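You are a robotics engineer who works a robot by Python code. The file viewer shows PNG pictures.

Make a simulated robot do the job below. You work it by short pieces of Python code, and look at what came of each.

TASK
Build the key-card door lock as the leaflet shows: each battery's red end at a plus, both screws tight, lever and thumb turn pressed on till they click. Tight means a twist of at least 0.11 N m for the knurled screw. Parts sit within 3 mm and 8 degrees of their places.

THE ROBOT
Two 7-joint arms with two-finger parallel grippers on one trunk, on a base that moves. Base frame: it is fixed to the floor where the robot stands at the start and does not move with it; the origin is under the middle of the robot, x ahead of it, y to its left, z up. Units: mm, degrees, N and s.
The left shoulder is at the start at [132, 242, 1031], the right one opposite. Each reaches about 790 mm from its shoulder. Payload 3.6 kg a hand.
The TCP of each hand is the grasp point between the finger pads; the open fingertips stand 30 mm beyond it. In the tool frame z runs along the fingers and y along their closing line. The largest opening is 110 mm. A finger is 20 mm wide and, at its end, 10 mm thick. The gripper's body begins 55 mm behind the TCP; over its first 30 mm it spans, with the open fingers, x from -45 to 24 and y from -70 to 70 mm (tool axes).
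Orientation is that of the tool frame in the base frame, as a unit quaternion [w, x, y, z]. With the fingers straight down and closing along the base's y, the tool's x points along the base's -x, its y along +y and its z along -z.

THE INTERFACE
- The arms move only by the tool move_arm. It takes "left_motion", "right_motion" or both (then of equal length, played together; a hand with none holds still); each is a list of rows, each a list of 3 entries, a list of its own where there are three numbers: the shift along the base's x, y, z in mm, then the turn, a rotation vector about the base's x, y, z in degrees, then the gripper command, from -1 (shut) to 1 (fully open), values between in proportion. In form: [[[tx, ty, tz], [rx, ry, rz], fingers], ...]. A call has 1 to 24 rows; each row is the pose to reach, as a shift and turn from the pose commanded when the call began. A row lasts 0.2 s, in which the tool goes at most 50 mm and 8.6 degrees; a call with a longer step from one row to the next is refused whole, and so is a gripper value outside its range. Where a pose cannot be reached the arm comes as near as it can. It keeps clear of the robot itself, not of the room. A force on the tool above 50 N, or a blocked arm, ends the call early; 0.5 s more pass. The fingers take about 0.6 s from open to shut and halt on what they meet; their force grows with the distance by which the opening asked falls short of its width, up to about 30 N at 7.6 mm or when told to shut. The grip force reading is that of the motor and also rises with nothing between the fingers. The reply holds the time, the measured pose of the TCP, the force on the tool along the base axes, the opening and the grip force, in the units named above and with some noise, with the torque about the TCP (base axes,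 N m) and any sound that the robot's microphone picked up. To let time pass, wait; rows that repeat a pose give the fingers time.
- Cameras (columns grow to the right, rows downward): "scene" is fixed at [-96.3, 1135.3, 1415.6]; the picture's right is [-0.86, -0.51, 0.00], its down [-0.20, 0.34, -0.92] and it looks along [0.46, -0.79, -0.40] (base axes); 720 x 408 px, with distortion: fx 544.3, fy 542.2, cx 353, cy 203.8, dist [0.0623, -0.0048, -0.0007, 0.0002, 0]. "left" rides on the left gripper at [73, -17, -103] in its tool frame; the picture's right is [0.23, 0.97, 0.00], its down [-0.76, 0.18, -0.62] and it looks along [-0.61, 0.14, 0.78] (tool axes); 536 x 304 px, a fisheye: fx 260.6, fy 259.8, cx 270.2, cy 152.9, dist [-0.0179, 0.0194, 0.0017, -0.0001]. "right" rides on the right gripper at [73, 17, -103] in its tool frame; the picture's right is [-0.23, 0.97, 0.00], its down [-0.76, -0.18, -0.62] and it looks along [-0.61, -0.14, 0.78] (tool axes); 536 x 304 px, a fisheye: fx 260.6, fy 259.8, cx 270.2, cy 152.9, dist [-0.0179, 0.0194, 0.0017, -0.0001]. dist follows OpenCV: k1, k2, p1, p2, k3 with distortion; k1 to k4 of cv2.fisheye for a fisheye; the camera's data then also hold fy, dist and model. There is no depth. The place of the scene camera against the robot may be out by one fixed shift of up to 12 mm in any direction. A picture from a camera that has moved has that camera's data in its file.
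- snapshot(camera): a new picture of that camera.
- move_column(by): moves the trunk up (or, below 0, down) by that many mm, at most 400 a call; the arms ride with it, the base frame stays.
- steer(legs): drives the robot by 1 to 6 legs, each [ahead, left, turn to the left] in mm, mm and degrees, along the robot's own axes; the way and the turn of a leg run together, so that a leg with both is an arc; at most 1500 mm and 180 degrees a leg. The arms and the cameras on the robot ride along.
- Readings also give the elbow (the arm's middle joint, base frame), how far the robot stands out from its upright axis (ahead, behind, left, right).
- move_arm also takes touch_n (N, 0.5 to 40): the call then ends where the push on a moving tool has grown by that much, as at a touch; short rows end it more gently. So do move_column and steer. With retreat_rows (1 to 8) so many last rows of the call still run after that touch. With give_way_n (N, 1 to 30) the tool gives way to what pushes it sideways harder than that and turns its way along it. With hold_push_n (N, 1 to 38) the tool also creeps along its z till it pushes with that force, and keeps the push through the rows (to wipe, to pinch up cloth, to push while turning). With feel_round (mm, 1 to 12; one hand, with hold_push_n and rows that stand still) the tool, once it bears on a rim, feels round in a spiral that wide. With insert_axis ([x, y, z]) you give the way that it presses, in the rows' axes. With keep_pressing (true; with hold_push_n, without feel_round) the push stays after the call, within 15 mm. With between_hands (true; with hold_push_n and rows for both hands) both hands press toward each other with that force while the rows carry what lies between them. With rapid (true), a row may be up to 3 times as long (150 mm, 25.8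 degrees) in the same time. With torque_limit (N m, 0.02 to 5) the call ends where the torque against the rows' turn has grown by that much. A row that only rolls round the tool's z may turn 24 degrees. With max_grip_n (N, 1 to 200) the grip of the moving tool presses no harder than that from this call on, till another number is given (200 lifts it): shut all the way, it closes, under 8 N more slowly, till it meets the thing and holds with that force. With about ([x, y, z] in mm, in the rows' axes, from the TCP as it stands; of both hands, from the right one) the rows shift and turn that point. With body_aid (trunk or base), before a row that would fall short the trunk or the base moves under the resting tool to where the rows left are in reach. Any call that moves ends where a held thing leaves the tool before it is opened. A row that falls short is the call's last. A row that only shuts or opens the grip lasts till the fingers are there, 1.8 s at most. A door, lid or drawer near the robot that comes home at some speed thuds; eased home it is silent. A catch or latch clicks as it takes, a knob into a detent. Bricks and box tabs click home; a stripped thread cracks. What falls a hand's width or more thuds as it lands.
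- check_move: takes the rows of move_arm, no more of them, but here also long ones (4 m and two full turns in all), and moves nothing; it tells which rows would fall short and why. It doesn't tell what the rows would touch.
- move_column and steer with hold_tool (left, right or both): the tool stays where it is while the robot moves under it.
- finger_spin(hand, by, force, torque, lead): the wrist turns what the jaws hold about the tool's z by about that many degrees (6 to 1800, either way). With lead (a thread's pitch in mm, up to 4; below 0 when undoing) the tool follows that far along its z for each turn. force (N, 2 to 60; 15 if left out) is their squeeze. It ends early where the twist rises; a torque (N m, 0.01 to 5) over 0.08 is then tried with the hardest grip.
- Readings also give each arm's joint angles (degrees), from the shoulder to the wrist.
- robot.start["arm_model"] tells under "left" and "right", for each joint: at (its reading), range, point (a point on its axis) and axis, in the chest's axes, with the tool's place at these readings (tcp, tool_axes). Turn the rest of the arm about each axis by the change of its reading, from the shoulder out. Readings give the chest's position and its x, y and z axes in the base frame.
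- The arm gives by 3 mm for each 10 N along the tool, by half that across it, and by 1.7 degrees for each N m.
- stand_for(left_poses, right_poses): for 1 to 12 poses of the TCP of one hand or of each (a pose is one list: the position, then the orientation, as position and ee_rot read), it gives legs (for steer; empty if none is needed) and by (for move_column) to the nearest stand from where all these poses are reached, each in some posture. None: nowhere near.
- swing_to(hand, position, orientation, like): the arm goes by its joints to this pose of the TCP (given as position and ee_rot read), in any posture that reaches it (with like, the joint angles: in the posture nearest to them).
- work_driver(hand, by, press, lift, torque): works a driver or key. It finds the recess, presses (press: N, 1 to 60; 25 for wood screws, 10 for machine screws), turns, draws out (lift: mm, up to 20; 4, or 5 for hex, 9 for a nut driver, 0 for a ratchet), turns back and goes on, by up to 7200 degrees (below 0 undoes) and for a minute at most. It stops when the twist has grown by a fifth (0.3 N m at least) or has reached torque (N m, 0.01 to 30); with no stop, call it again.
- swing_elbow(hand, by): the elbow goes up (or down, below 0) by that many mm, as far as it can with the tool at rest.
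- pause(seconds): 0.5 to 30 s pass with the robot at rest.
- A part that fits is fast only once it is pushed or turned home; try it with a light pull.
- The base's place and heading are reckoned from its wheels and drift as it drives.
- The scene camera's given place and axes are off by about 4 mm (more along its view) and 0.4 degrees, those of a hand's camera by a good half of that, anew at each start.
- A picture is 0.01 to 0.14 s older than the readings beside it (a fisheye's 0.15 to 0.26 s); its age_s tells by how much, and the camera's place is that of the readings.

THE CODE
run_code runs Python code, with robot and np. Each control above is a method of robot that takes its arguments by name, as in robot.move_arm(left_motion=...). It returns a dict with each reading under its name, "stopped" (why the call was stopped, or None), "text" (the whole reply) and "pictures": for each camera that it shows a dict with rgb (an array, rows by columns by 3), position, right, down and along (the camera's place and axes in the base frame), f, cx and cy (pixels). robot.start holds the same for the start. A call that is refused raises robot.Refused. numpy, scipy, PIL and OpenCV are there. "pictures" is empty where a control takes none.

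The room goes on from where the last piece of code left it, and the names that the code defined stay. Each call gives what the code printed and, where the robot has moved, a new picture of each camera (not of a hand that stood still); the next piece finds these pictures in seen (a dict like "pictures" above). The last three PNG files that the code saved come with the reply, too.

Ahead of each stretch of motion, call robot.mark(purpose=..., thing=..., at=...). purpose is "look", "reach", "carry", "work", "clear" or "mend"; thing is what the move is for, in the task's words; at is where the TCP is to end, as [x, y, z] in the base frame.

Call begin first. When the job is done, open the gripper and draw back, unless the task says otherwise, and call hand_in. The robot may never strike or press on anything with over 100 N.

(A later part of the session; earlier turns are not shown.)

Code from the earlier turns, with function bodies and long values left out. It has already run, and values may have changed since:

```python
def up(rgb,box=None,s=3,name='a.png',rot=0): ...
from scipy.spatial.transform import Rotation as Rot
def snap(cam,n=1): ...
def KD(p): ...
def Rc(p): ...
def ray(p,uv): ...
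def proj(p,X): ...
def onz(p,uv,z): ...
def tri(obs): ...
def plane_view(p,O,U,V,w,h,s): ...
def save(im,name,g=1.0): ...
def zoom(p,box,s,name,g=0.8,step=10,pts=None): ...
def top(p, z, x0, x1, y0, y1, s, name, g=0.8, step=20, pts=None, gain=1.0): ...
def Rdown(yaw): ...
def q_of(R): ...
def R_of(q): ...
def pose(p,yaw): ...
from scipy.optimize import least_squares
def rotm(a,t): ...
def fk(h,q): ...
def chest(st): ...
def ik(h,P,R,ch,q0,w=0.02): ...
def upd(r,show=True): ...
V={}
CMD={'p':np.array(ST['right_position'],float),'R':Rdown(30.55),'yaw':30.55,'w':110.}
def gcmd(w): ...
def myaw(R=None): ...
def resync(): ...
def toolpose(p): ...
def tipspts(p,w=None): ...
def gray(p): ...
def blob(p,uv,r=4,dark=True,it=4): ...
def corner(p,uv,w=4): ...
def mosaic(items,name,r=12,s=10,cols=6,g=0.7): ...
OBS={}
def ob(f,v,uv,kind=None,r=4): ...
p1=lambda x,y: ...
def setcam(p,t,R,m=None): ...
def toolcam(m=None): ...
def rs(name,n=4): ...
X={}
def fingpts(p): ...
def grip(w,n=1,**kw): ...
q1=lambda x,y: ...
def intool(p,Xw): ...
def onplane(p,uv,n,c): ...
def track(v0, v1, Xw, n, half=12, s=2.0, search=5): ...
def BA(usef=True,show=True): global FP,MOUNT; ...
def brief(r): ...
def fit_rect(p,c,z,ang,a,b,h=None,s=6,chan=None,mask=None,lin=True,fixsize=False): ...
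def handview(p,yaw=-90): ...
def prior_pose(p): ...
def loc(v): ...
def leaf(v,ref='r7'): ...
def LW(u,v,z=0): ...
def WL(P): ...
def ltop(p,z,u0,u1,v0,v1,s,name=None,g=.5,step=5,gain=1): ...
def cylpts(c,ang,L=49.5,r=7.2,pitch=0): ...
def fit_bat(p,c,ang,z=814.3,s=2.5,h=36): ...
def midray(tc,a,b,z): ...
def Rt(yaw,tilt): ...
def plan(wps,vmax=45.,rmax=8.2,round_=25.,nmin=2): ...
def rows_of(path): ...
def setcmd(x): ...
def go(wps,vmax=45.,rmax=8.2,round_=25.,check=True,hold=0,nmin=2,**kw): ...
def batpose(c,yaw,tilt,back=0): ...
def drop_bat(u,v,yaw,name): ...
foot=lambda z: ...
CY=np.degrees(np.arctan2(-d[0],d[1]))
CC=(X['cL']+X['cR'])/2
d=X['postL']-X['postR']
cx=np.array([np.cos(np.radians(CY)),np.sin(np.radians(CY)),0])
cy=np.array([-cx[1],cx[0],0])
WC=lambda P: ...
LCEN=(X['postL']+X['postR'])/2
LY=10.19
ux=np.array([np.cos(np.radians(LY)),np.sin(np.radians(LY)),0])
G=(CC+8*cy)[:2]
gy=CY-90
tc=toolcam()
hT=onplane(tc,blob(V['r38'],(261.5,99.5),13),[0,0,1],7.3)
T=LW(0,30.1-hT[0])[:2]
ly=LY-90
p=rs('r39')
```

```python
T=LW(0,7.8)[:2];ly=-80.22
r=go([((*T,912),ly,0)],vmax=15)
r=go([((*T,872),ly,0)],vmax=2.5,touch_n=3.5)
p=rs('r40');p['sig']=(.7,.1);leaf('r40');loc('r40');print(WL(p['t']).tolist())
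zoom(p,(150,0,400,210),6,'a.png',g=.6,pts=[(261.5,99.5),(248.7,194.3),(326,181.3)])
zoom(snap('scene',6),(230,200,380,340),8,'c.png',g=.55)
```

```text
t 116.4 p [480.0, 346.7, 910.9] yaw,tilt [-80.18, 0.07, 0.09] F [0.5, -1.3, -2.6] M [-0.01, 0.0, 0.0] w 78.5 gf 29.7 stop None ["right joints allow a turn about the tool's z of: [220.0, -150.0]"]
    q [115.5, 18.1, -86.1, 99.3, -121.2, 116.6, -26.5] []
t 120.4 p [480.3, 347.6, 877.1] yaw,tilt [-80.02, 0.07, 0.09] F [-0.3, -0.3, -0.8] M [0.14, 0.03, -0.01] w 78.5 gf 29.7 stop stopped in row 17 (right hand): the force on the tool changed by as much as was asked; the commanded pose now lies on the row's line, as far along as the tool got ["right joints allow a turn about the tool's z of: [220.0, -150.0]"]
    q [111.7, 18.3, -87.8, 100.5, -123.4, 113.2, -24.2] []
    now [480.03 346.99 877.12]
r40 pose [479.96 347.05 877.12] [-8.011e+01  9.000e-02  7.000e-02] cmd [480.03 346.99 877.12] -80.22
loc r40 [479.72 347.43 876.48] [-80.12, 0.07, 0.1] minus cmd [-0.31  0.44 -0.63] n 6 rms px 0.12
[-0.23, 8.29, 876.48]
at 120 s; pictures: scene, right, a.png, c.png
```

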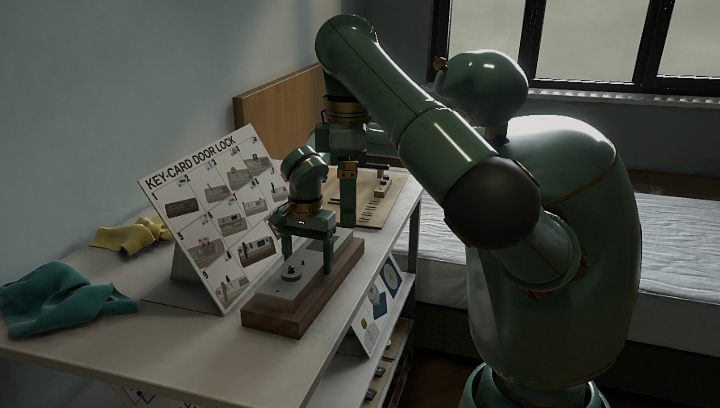

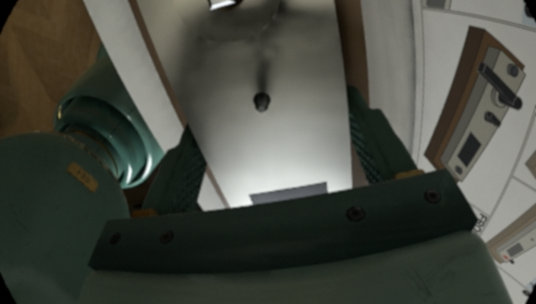

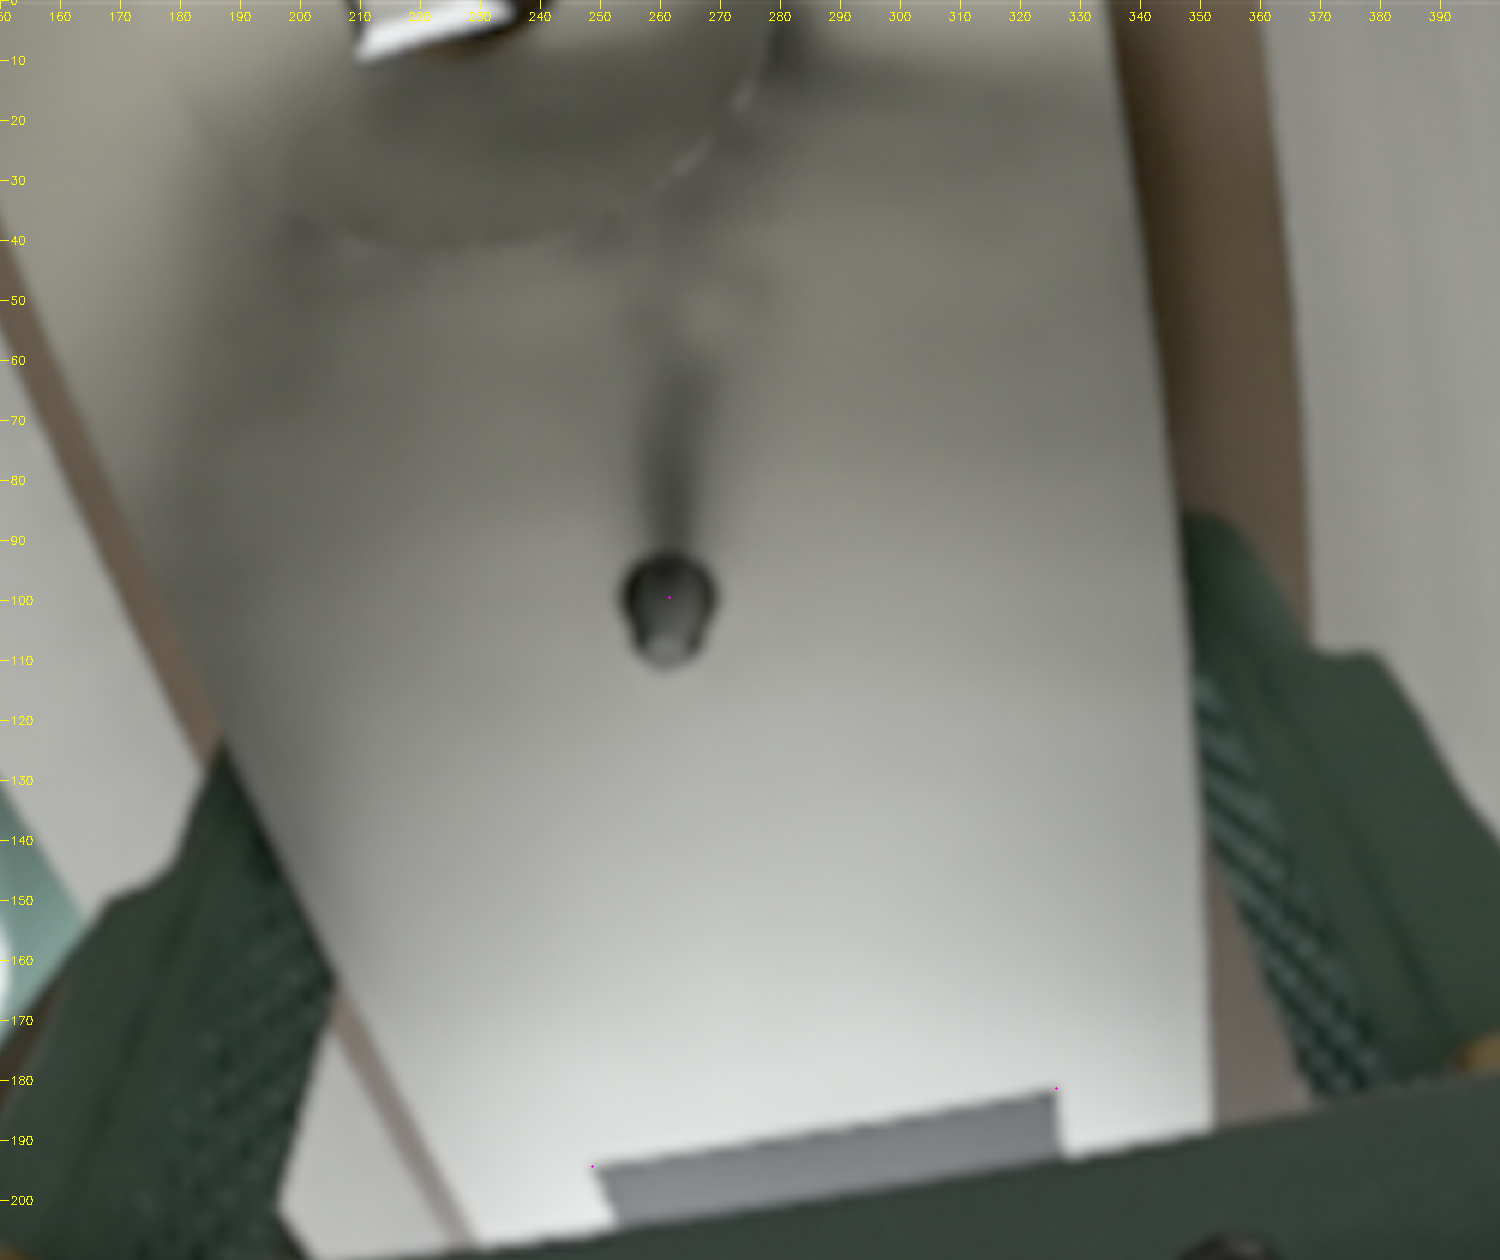

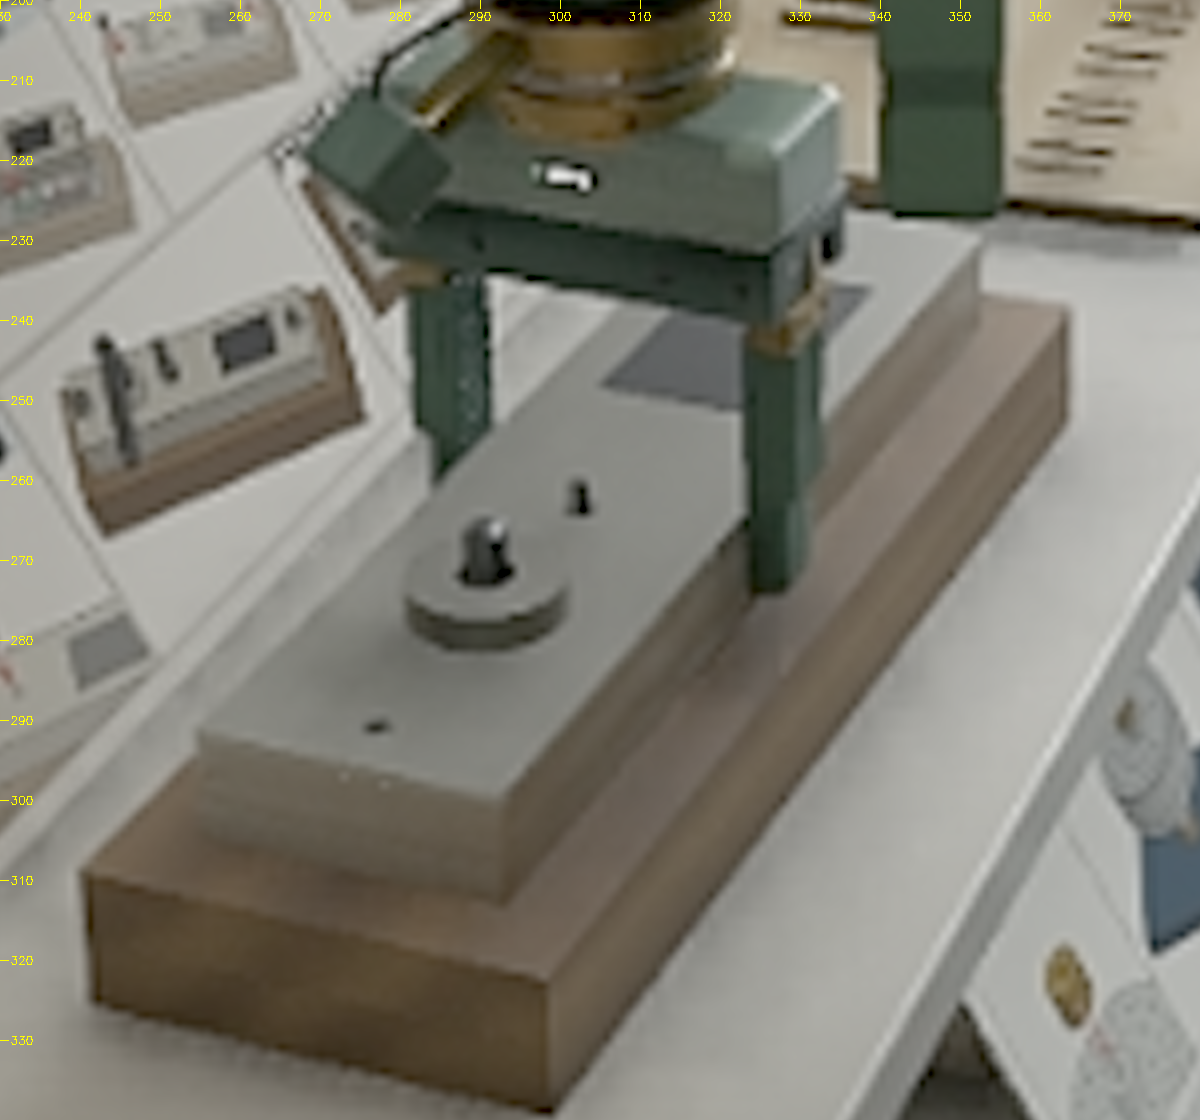

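```python
robot.mark(purpose='clear',thing='cover',at=[*T,935])
grip(94)
robot.mark(purpose='reach',thing='first knurled screw',at=[592.7,-201,859])
go([((*T,935),ly,94),(LW(3,-188,935),-79,75)],round_=20,hold=2);p=rs('r41');leaf('r41')
go([((592.7,-201,925),-75,40),((592.7,-201,885),-75,40)],round_=30,hold=2);rs('r42')
zoom(p,(220,0,300,60),14,'a.png',g=.6,pts=proj(p,[X['postR'],X['postR']+[0,0,3]]))
p=V['r42'];zoom(p,(200,20,460,200),5.5,'b.png',g=.6,pts=proj(p,[X[f] for f in ['scr1','scr2','blk_nl','blk_fl']]))
```

```text
t 121.1 p [480.4, 347.9, 876.9] yaw,tilt [-80.02, 0.0, 0.0] F [0.2, 0.6, 0.3] M [0.0, -0.04, 0.01] w 94.4 gf 0.0 stop None ["right joints allow a turn about the tool's z of: [220.0, -150.0]"]
    q [111.7, 18.3, -87.8, 100.4, -123.3, 113.2, -24.3] ['right_mean force: [-0.01, 0.06, -0.49]']
t 123.3 p [517.3, 155.8, 934.1] yaw,tilt [-79.13, 0.0, 0.0] F [-0.3, -0.2, 0.1] M [0.0, -0.02, 0.01] w 76.3 gf 0.1 stop None ["right joints allow a turn about the tool's z of: [240.0, -140.0]"]
    q [121.6, 54.7, -86.0, 126.7, -115.6, 120.1, -38.1] ['right_mean force: [0.29, -0.31, -0.16]']
r41 pose [517.45 155.22 934.95] [-7.912e+01 -2.000e-02 -1.000e-02] cmd [517.62 154.81 935.  ] -79.0
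t 126.2 p [592.9, -200.3, 885.1] yaw,tilt [-74.89, -0.11, 0.23] F [-0.2, 0.3, 0.4] M [-0.02, -0.01, -0.04] w 38.9 gf 0.1 stop None ["right joints allow a turn about the tool's z of: [310.0, -60.0]"]
    q [119.3, 112.4, -89.2, 114.3, -134.6, 127.6, -118.1] ['right_mean force: [0.14, -0.13, -0.48]']
r42 pose [ 592.71 -200.82  885.35] [-74.89  -0.11   0.14] cmd [ 592.7 -201.   885. ] -75.0
at 126 s; pictures: scene, right, a.png, b.png
```

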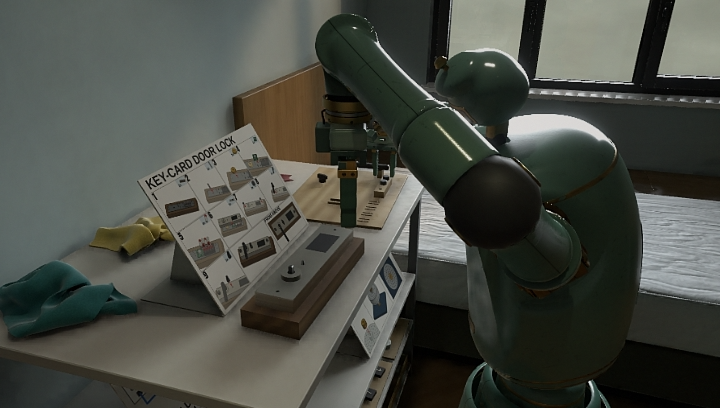

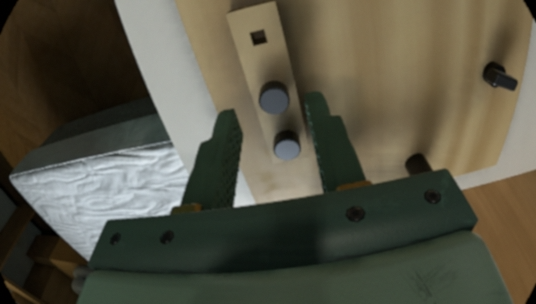

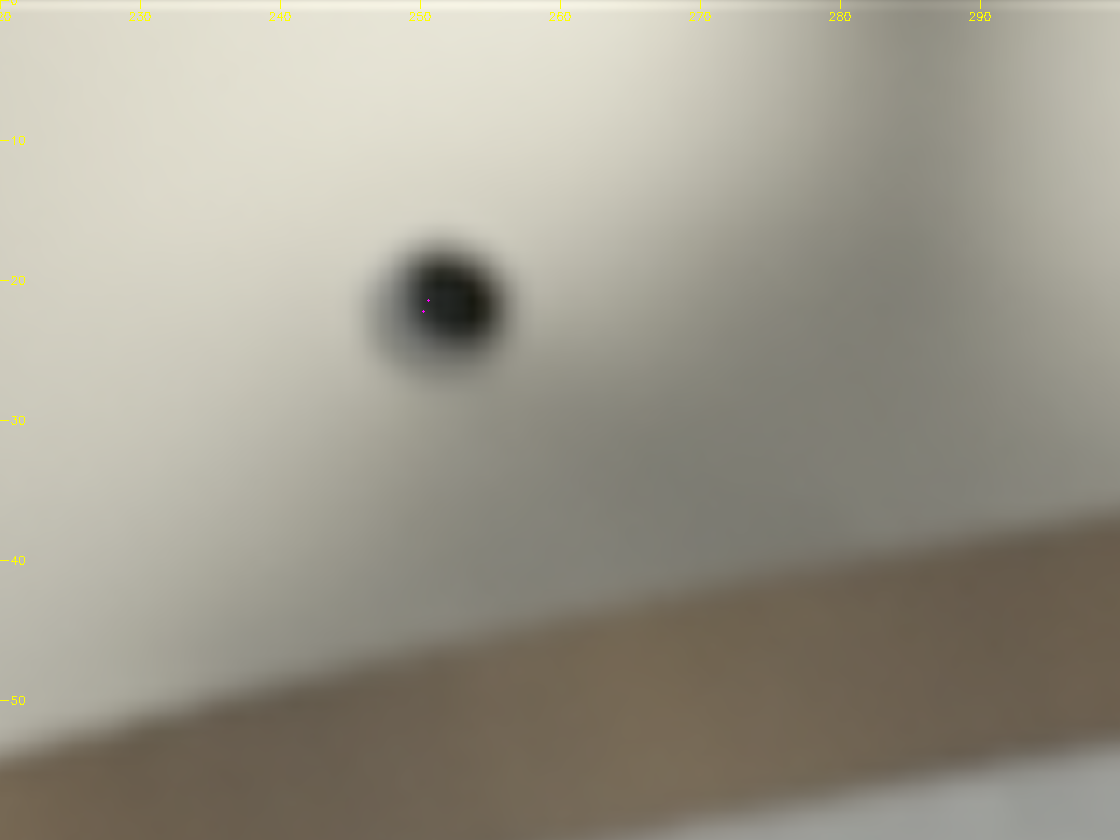

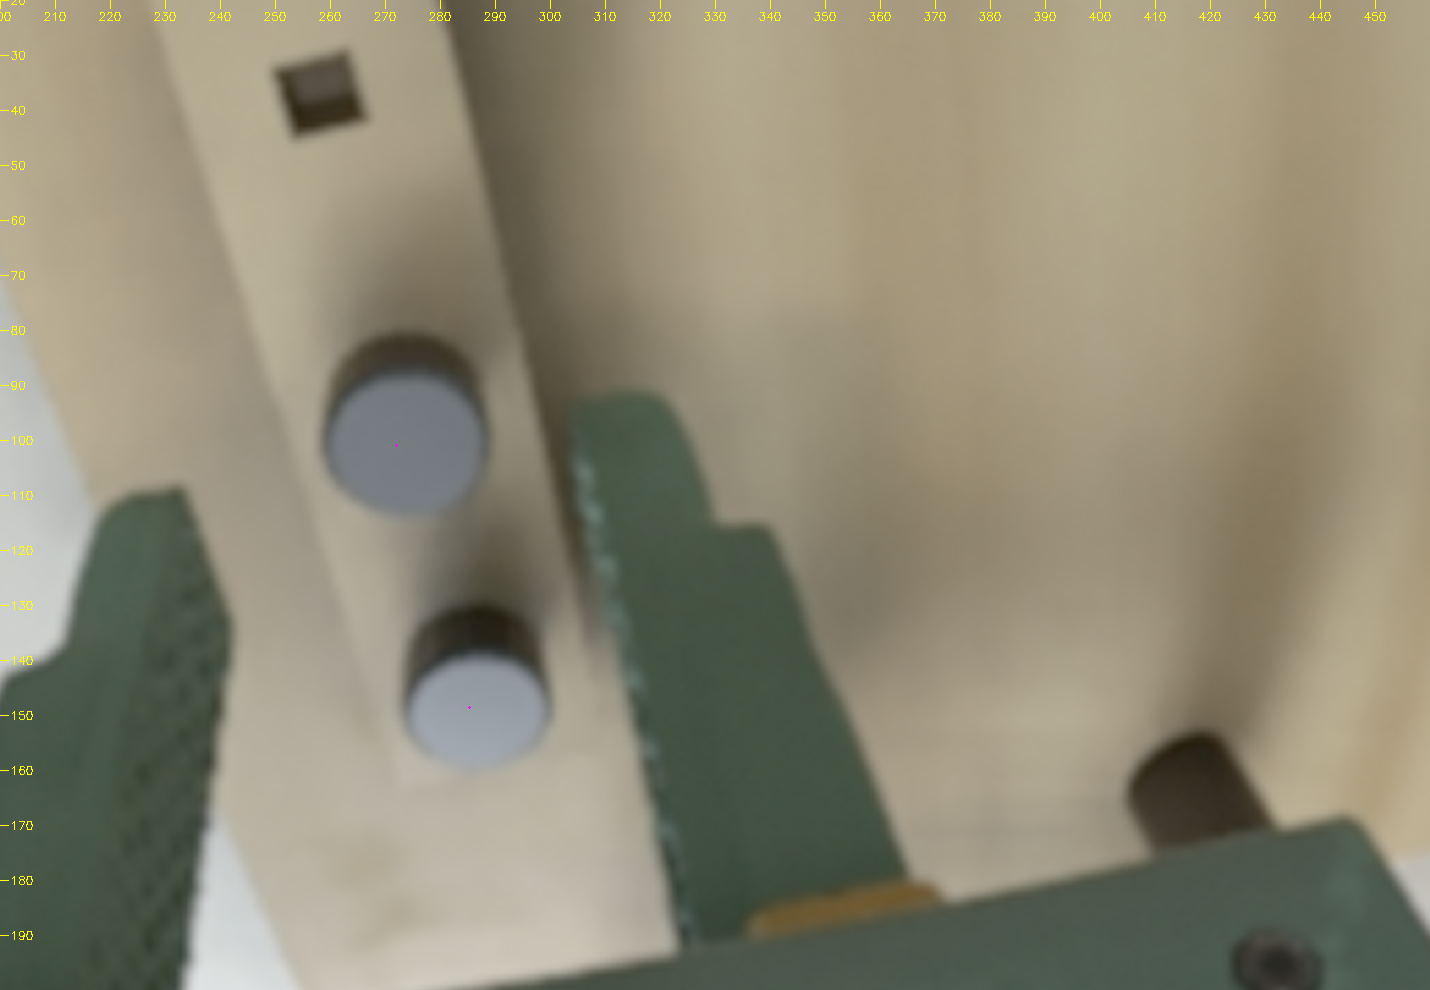

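```python
def fit_circle(p,c,z,r,dr=2.5,angs=None,it=2):
    c=np.array(c[:2],float)
    for _ in range(it):
        th=np.radians(np.arange(0,360,6) if angs is None else angs);rr=np.arange(r-dr,r+dr,.05)
        Pw=np.dstack([c[0]+np.outer(np.cos(th),rr),c[1]+np.outer(np.sin(th),rr),np.full((len(th),len(rr)),z)]);uv=proj(p,Pw).astype(np.float32)
        from scipy.ndimage import map_coordinates,gaussian_filter1d
        im=np.dstack([map_coordinates(p['rgb'][...,k].astype(float),[uv[...,1],uv[...,0]],order=3) for k in range(3)])
        g=np.linalg.norm(gaussian_filter1d(im,4,axis=1,order=1),axis=2);re=rr[g.argmax(1)];Q=c+np.c_[np.cos(th),np.sin(th)]*re[:,None]
        s=least_squares(lambda x:np.linalg.norm(Q-x[:2],axis=1)-x[2],[*c,r],loss='cauchy',f_scale=.2);c=s.x[:2];r=s.x[2]
    return s.x.round(2)
it=[]
for f in ['scr1','scr2']:
    for v in ['r42','r30','r4','r3']:
        x=fit_circle(V[v],X[f],838.3,9.8);print(f,v,x);it.append(ob(f,v,proj(V[v],[x[0],x[1],838.3])))
mosaic(it,'a.png',r=20,s=7,cols=4)
BA(show=['scr1','scr2','r42','r41'])
print(intool(V['r42'],X['scr1']))
```

```text
scr1 r42 [ 593.46 -201.17    9.31]
scr1 r30 [ 592.85 -200.16    9.78]
scr1 r4 [ 592.37 -201.49    9.37]
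scr1 r3 [ 592.32 -201.17    9.47]
scr2 r42 [ 605.27 -240.41    9.47]
scr2 r30 [ 603.74 -238.66    9.84]
scr2 r4 [ 602.97 -240.11    9.37]
scr2 r3 [ 603.95 -240.61    9.74]
mount [ 1.2  -0.32  1.4   0.17 -0.07  0.08] +- [0.22 0.19 0.98 0.05 0.06 0.06] fing [ 1.    9.44 29.3 ] cost 93.6 443
   scr2 [ 604.13 -239.26  839.26] [0.3 0.3 1. ] n 5 maxres 0.84 r4
   scr1 [ 592.8  -200.67  838.97] [0.3 0.3 1.1] n 5 maxres 0.4 r30
   blk_fl [ 592.   -139.25  824.22] [0.3 0.4 1.5] n 5 maxres 1.01 r1
   r41 [516.9  155.17 934.58] [-0.55 -0.05 -0.37 -0.01  0.05  0.  ]
   r42 [ 592.04 -200.78  885.19] [-0.67  0.04 -0.16  0.01  0.01 -0.02]
[-0.23102056  0.82964495 46.21503863]
at 126 s; pictures: a.png
```

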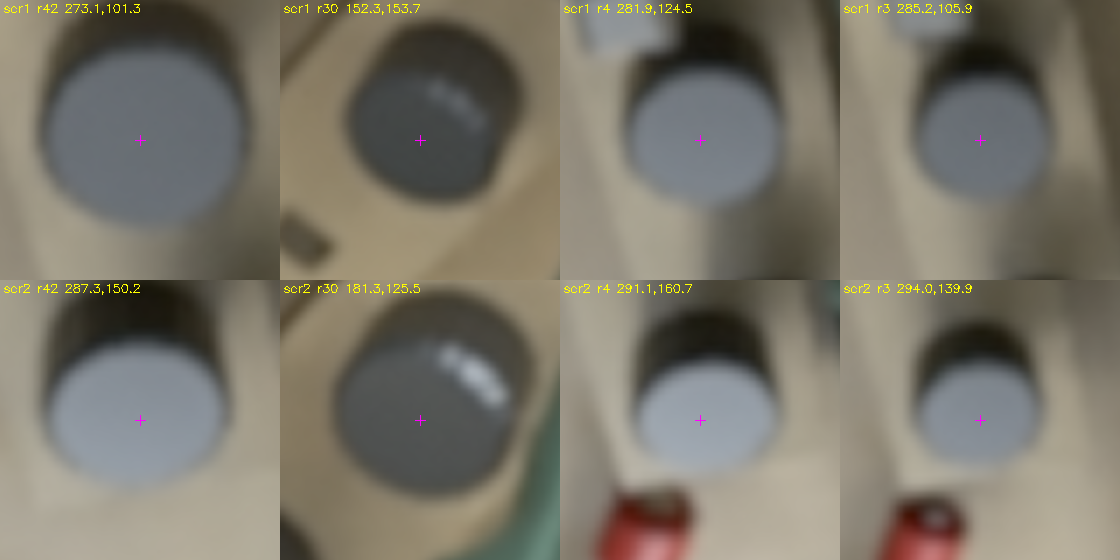

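```python
go([((593.2,-200.8,859),-75,32)],vmax=20)
r=grip(0);p=rs('r43')
print(fit_circle(handview(p),(0,0),-20,9.4))
T=X['postR'][:2]
robot.mark(purpose='carry',thing='first knurled screw',at=[*T,912])
go([((593.2,-200.8,930),-75,0),((*T,960),-80,0),((*T,935),-80,0)],round_=35,hold=2);p=rs('r44');leaf('r44');loc('r44')
print(fit_circle(handview(p),(0,0),-20,9.4))
zoom(p,(220,50,330,160),9,'a.png',g=.6,pts=proj(p,[X['postR'],X['postR']+[0,0,3]]))
zoom(snap('scene',8),(310,190,360,240),16,'c.png',g=.55,step=5)
```

```text
t 127.4 p [593.0, -202.2, 859.7] yaw,tilt [-75.05, -0.34, 0.12] F [0.5, 0.0, 0.2] M [0.01, 0.01, 0.01] w 31.0 gf 0.0 stop None ["right joints allow a turn about the tool's z of: [310.0, -60.0]"]
    q [120.0, 113.1, -94.5, 114.6, -133.0, 121.3, -114.6] []
t 128.0 p [593.3, -202.1, 859.4] yaw,tilt [-75.05, -0.34, 0.12] F [-0.1, 0.0, 1.0] M [0.01, -0.01, -0.02] w 18.5 gf 30.3 stop None ["right joints allow a turn about the tool's z of: [310.0, -60.0]"]
    q [119.9, 113.1, -94.6, 114.5, -133.0, 121.2, -114.5] ['right_mean force: [-0.04, 0.12, 0.24]']
r43 pose [ 593.04 -201.03  859.11] [-7.499e+01 -3.100e-01  3.000e-02] cmd [ 593.2 -200.8  859. ] -75.0
[-0.19 -0.33  9.18]
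t 131.3 p [506.0, 202.2, 934.9] yaw,tilt [-79.86, -0.01, 0.16] F [0.4, -0.7, -0.3] M [0.0, 0.0, -0.02] w 18.5 gf 30.0 stop None ["right joints allow a turn about the tool's z of: [230.0, -140.0]"]
    q [115.5, 44.8, -79.8, 122.1, -120.7, 124.3, -34.1] ['right_mean force: [-0.23, -0.09, -0.95]']
r44 pose [505.88 203.24 934.86] [-7.985e+01  1.000e-02  1.200e-01] cmd [505.91 203.35 935.  ] -80.0
loc r44 [505.77 203.17 934.65] [-79.85, -0.01, 0.12] minus cmd [-0.14 -0.18 -0.35] n 3 rms px 0.1
[-0.19 -0.31  9.1 ]
at 131 s; pictures: scene, right, a.png, c.png
```

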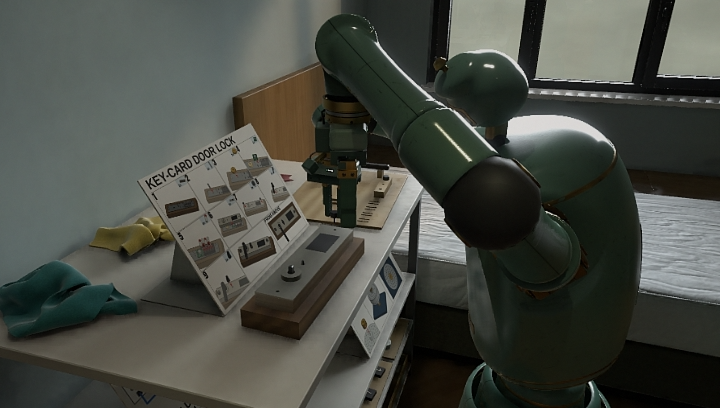

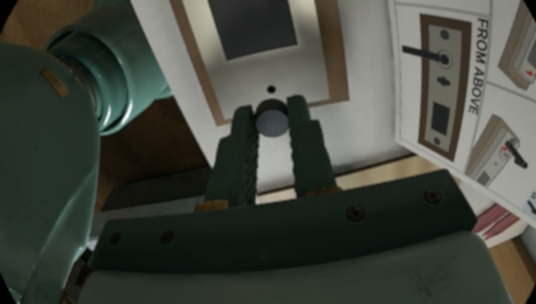

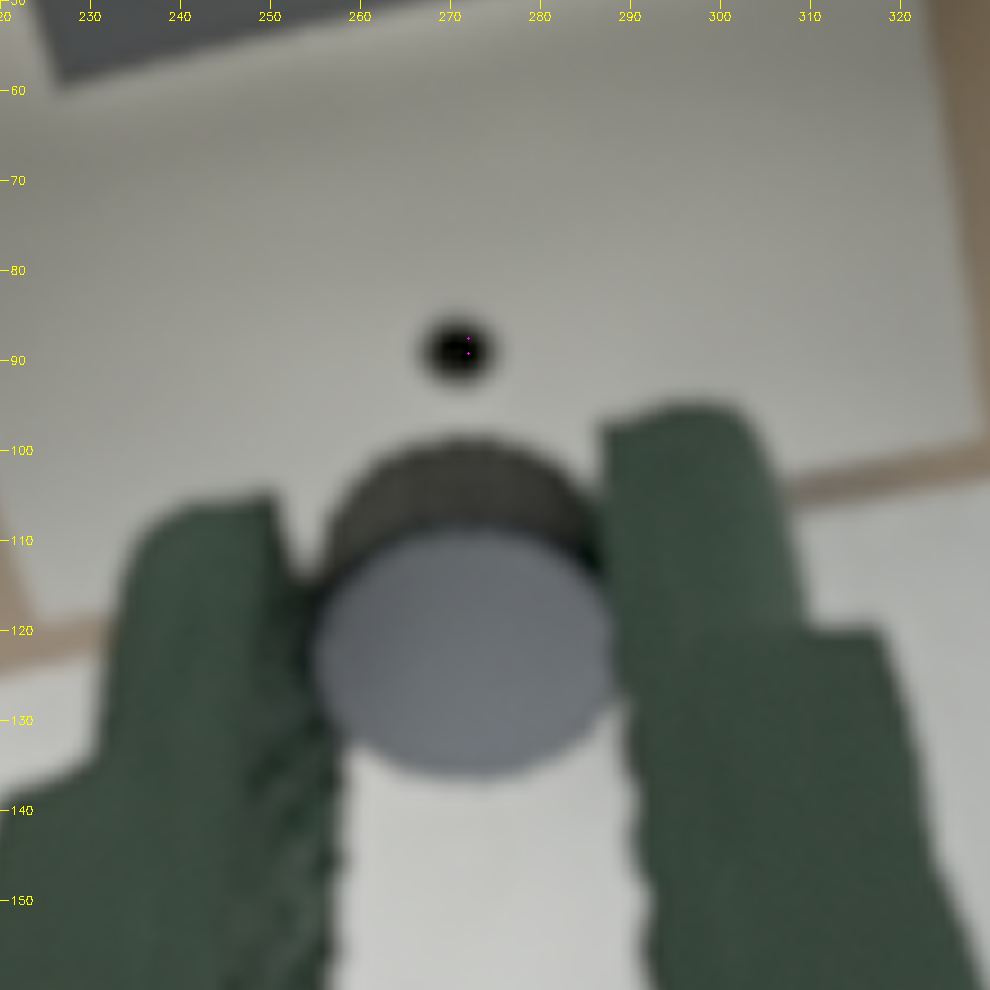

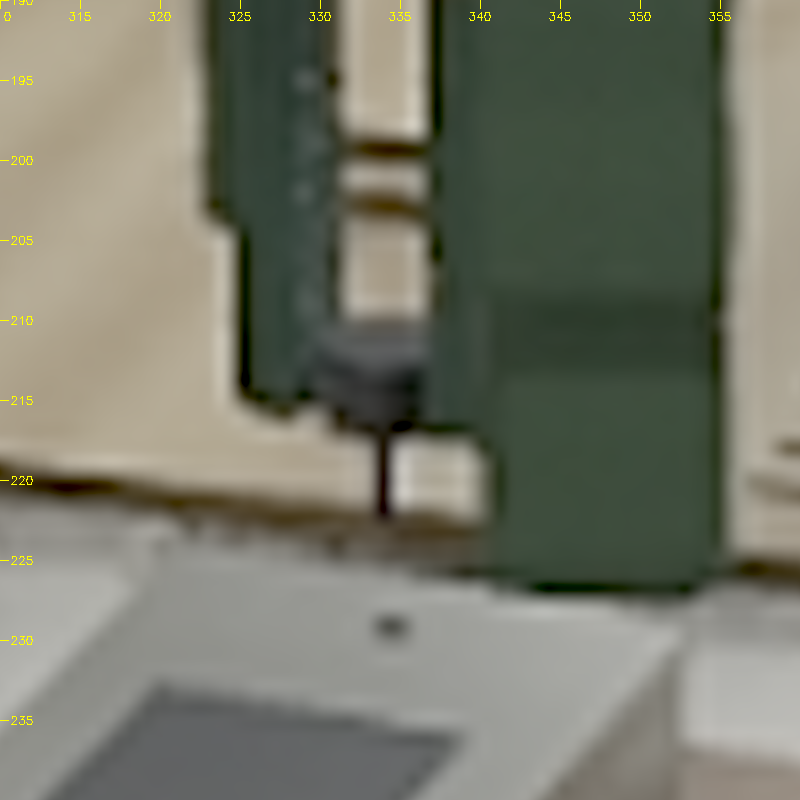

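```python
p=V['r44'];Hc=onz(p,blob(p,(270.8,89),7),870);d=(Hc-(p['t']+p['R']@[-.3,-.2,49]))[:2];print(Hc,d)
T=CMD['p'][:2]+d+[0,-.3]
r=go([((*T,925),-80,0),((*T,903),-80,0)],vmax=2.5,round_=2,touch_n=3)
p=rs('r45');p['sig']=(.7,.1);leaf('r45');loc('r45')
zoom(p,(220,50,330,160),7,'a.png',g=.6,pts=proj(p,[X['postR'],X['postR']+[0,0,3]]))
zoom(snap('scene',8),(310,195,360,240),16,'c.png',g=.55,step=5)
```

```text
[505.17596907 203.65629097 870.        ] [-0.44708113  0.71313937]
t 134.1 p [506.2, 204.3, 913.5] yaw,tilt [-79.86, -0.01, 0.16] F [0.5, -0.8, -0.4] M [0.0, -0.01, 0.01] w 18.5 gf 29.9 stop stopped in row 12 (right hand): the force on the tool changed by as much as was asked; the commanded pose now lies on the row's line, as far along as the tool got ["right joints allow a turn about the tool's z of: [230.0, -140.0]"]
    q [112.8, 45.0, -80.8, 123.2, -122.4, 121.9, -32.5] []
    now [505.47 203.77 913.83]
r45 pose [505.6  203.87 913.83] [-79.81  -0.     0.14] cmd [505.47 203.77 913.83] -80.0
loc r45 [505.52 203.59 913.33] [-79.82, -0.04, 0.13] minus cmd [ 0.05 -0.18 -0.5 ] n 3 rms px 0.06
at 134 s; pictures: scene, right, a.png, c.png
```

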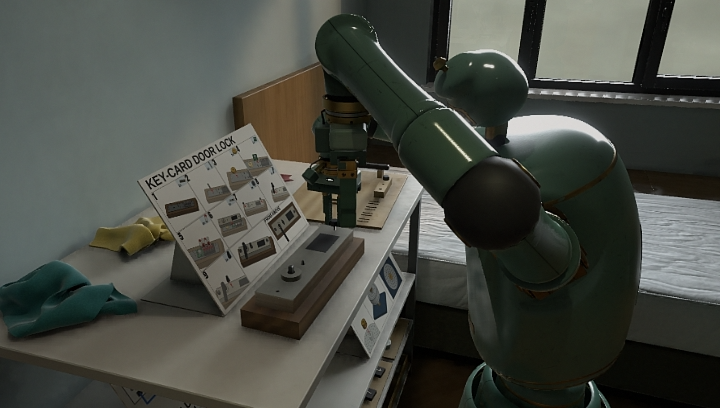

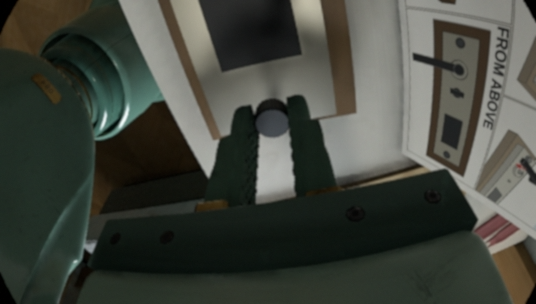

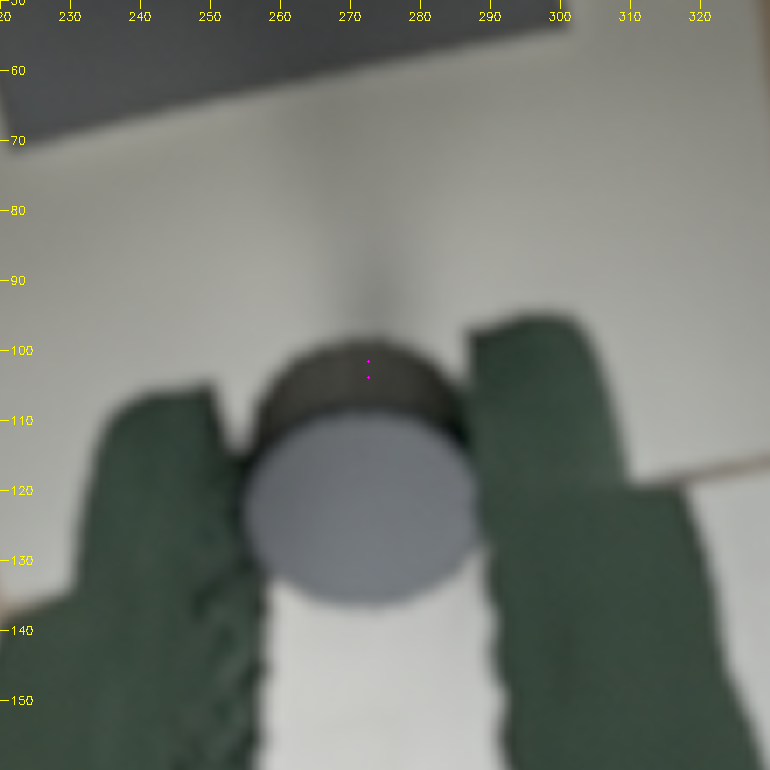

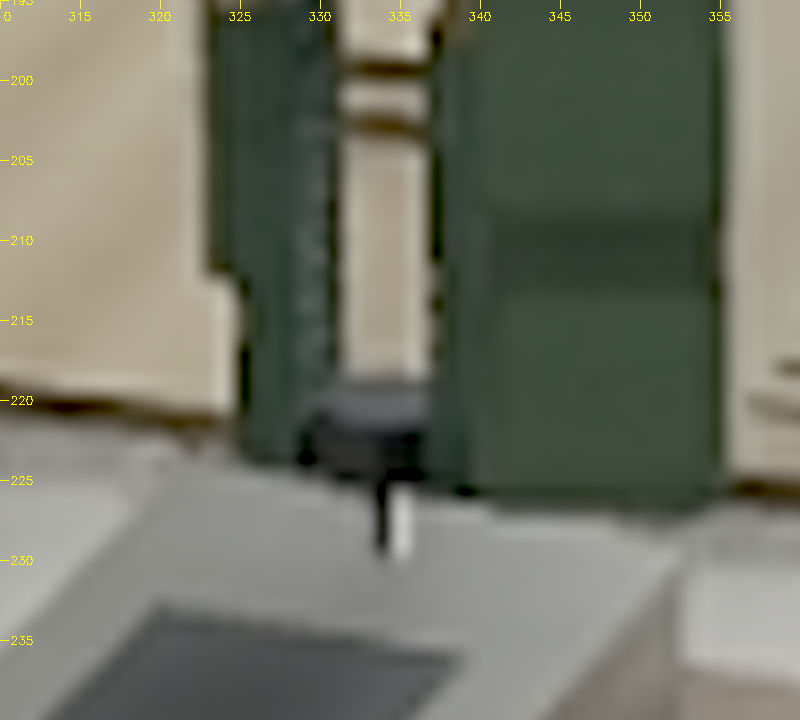

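```python
robot.mark(purpose='work',thing='first knurled screw',at=[*T,902])
def roll(by,push,step=20,**kw):
    n=int(np.ceil(abs(by)/step));rows=[[[0,0,0],[0,0,-by*(i+1)/n],-1] for i in range(n)]
    r=upd(robot.move_arm(right_motion=rows,hold_push_n=push,**kw),False);brief(r);CMD['yaw']-=by;return r
r=roll(200,4)
p=rs('r46');print(p['t'])
zoom(snap('scene',8),(310,195,360,240),12,'c.png',g=.55,step=5)
```

```text
t 136.6 p [506.4, 204.1, 904.0] yaw,tilt [79.77, 0.16, -0.01] F [2.2, 0.6, 3.2] M [-0.02, 0.01, -0.03] w 18.5 gf 30.3 stop None ["right joints allow a turn about the tool's z of: [30.0, -350.0]"]
    q [90.3, 38.7, -56.3, 123.5, -157.8, 157.0, 143.5] []
r46 pose [505.57 203.92 910.14] [79.79  0.19  0.08] cmd [505.47 203.77 913.83] -280.0
[505.56775903 203.91811516 910.14243328]
at 137 s; pictures: scene, right, c.png
```

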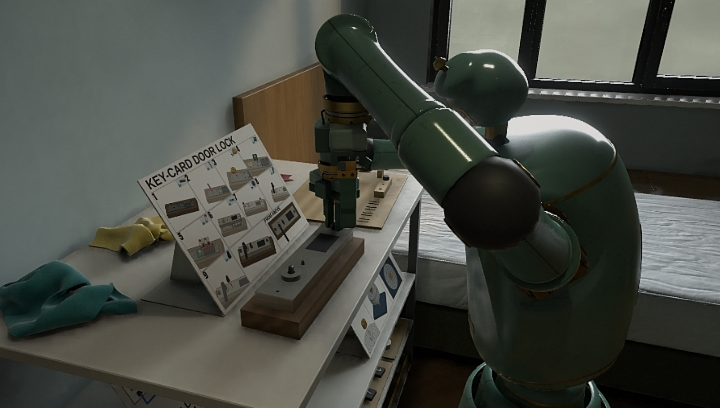

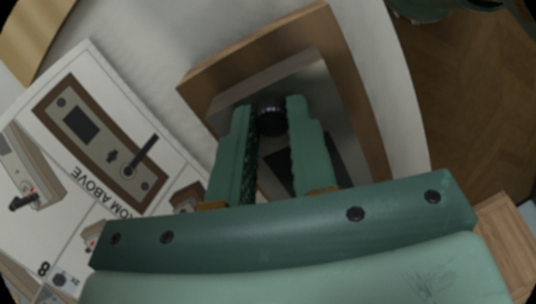

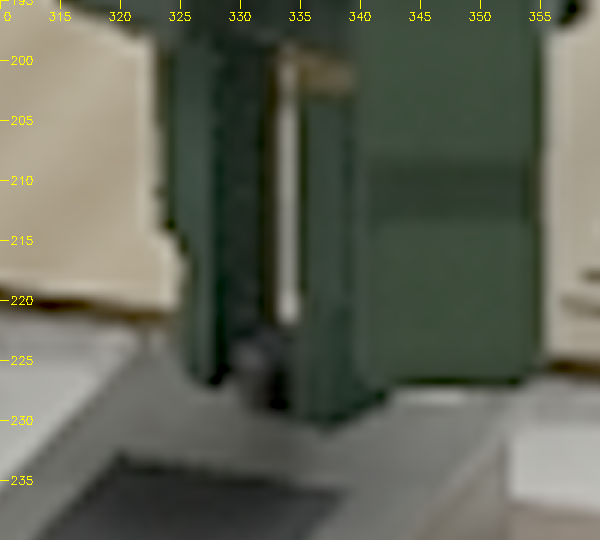

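```python
p=V['r46'];p['sig']=(.7,.1);setcam(p,*prior_pose(p));leaf('r46');loc('r46');print(fit_circle(handview(p),(0,0),-20,9.4))
r=upd(robot.finger_spin(hand='right',by=1500,force=15,torque=0.17,lead=0.8),False);brief(r);print(r['text'])
```

```text
Traceback (most recent call last):
  File "code68", line 2, in <module>
    p=V['r46'];p['sig']=(.7,.1);setcam(p,*prior_pose(p));leaf('r46');loc('r46');print(fit_circle(handview(p),(0,0),-20,9.4))
                                                                     ~~~^^^^^^^
  File "code32", line 7, in loc
    s=least_squares(fun,np.zeros(6),loss='soft_l1',f_scale=2);fun(s.x);p['d']=s.x
  File "code32", line 6, in fun
    return np.r_[d[:3]/sg[0],d[3:]/sg[1],(proj(p,[X[f] for f in fs])-np.array([OBS[f][v] for f in fs])).ravel()/.3]
                                          ~~~~^^^^^^^^^^^^^^^^^^^^^^
  File "code2", line 29, in proj
    return uv.reshape(X.shape[:-1]+(2,))
           ~~~~~~~~~~^^^^^^^^^^^^^^^^^^^
ValueError: cannot reshape array of size 0 into shape (2,)
at 137 s; pictures: none, as the robot has not moved
```

```python
print(fit_circle(handview(V['r46']),(0,0),-20,9.4),V['r46']['raw'][0])
r=upd(robot.finger_spin(hand='right',by=1500,force=15,torque=0.17,lead=0.8),False);brief(r)
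p=rs('r47');print(p['raw'][0]);zoom(p,(200,40,350,170),7,'a.png',g=.5)
zoom(snap('scene',8),(310,195,360,240),12,'c.png',g=.55,step=5)
```

```text
[-0.05 -0.73  8.84] [505.34337766 204.64190158 905.21702719]
t 200.8 p [507.3, 203.9, 902.6] yaw,tilt [-174.73, 0.45, 0.14] F [0.2, 0.2, -0.2] M [-0.01, -0.03, 0.0] w 30.7 gf 0.1 stop the twist at the wrist rose to the torque asked for ['fingers rolled: 1389.0', 'strokes: 11', 'stopped: the twist at the wrist rose to the torque asked for']
    q [112.9, 45.3, -83.1, 123.8, -122.3, 119.1, 64.0] ['right_mean force: [0.19, 0.36, -0.31]']
r47 pose [505.61 203.81 909.32] [-174.73    0.36    0.18] cmd [505.47 203.77 913.83] -280.0
[504.81878121 203.94027391 902.50374486]
at 201 s; pictures: scene, right, a.png, c.png
```

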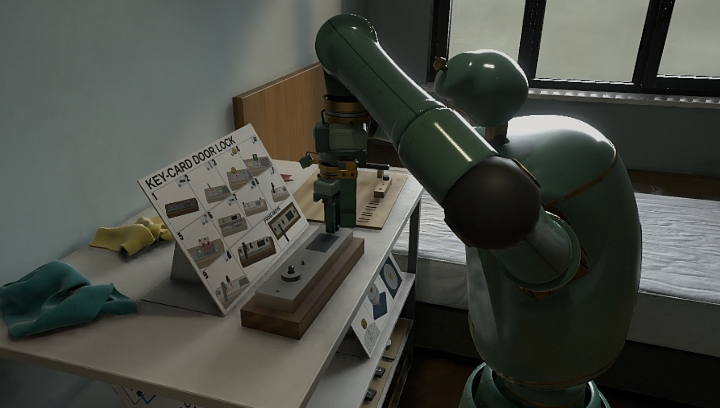

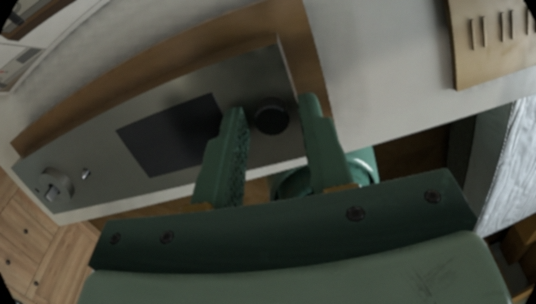

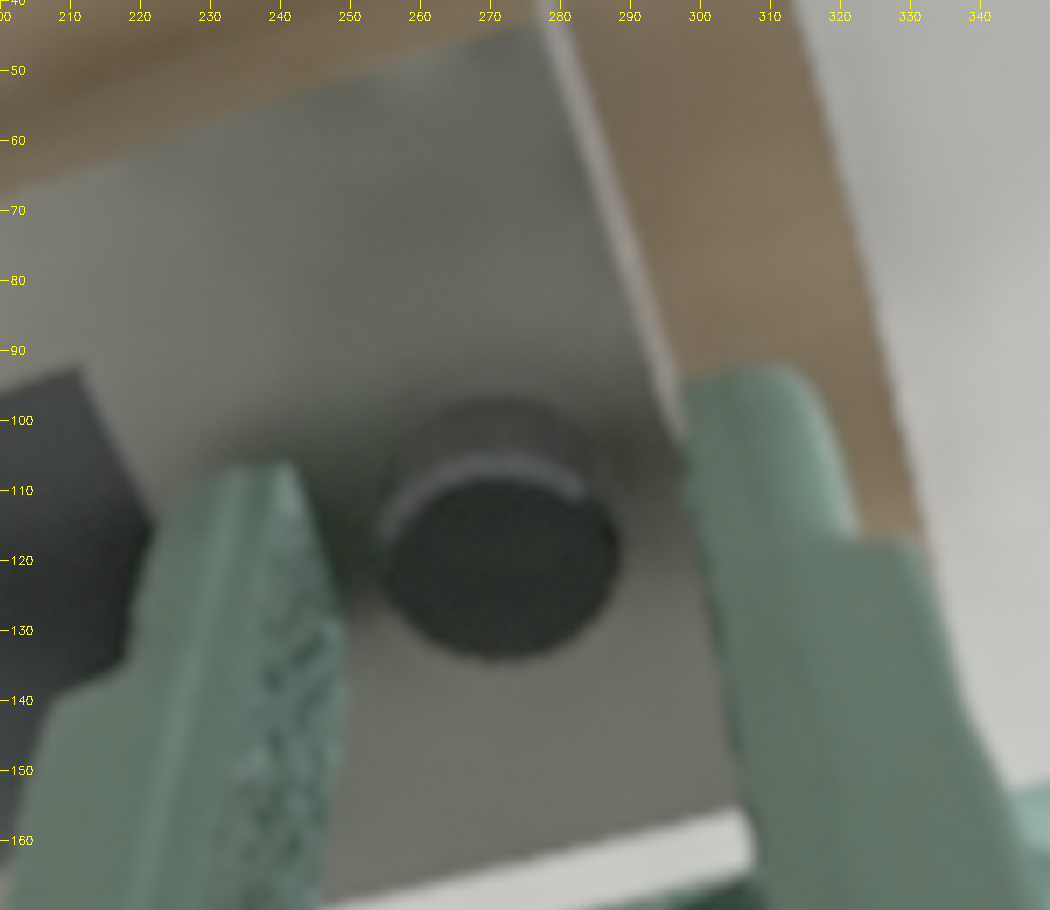

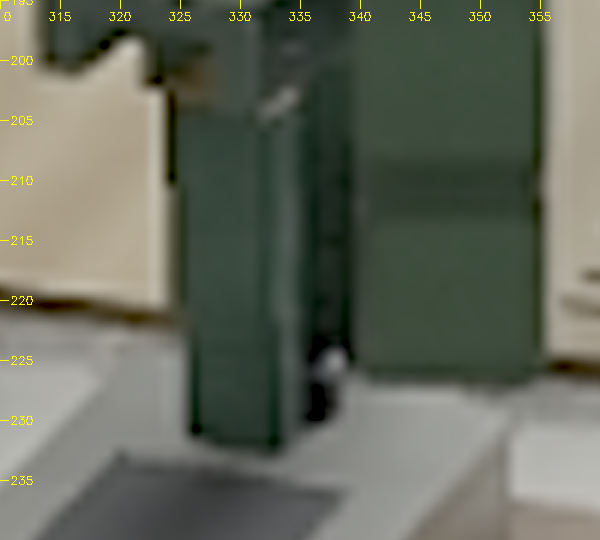

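```python
V['r47']['sig']=(.7,.1);setcam(V['r47'],*prior_pose(V['r47']))
CMD['p']=np.array([505.6,203.8,902.55]);CMD['yaw']=-174.73;CMD['w']=31;CMD['E']=Rot.identity()
def rows_of(path):
    R0=(CMD['E']*Rt(CMD['yaw'],CMD['tilt'])).inv()
    return [[[float(a) for a in (x[:3]-CMD['p'])],[float(a) for a in np.degrees((Rt(x[3],x[5])*R0).as_rotvec())],gcmd(x[4])] for x in path]
def setcmd(x): CMD['p']=x[:3].copy();CMD['yaw']=x[3];CMD['w']=x[4];CMD['tilt']=x[5];CMD['E']=Rot.identity()
G=X['scr2'][:2]+[.4,-.1]
robot.mark(purpose='reach',thing='second knurled screw',at=[*G,859])
go([((*CMD['p'][:2],955),-174.73,36),((*G,925),-110,40),((*G,885),-110,40)],round_=30,hold=2);p=rs('r48')
x=fit_circle(p,X['scr2'],839.1,9.4);print(x,intool(p,[x[0],x[1],839.1]))
zoom(p,(200,20,460,200),5.5,'b.png',g=.6,pts=proj(p,[X[f] for f in ['scr2','blk_nl','blk_fl']]))
zoom(snap('scene',8),(300,205,360,255),14,'c.png',g=.55,step=5)
```

```text
t 204.1 p [604.2, -239.0, 885.9] yaw,tilt [-109.79, -0.02, 0.83] F [-0.6, -0.2, 1.1] M [0.03, -0.03, 0.01] w 38.3 gf 0.1 stop None ["right joints allow a turn about the tool's z of: [280.0, -90.0]"]
    q [113.7, 113.5, -85.0, 106.8, -132.0, 124.4, -89.8] ['right_mean force: [0.21, 0.1, -0.41]']
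r48 pose [ 604.42 -239.21  885.48] [-1.098e+02 -3.000e-02  7.400e-01] cmd [ 604.53 -239.36  885.  ] -110.0
[ 604.04 -239.13    9.07] [-0.60910764 -0.15567855 46.38031055]
at 204 s; pictures: scene, right, b.png, c.png
```

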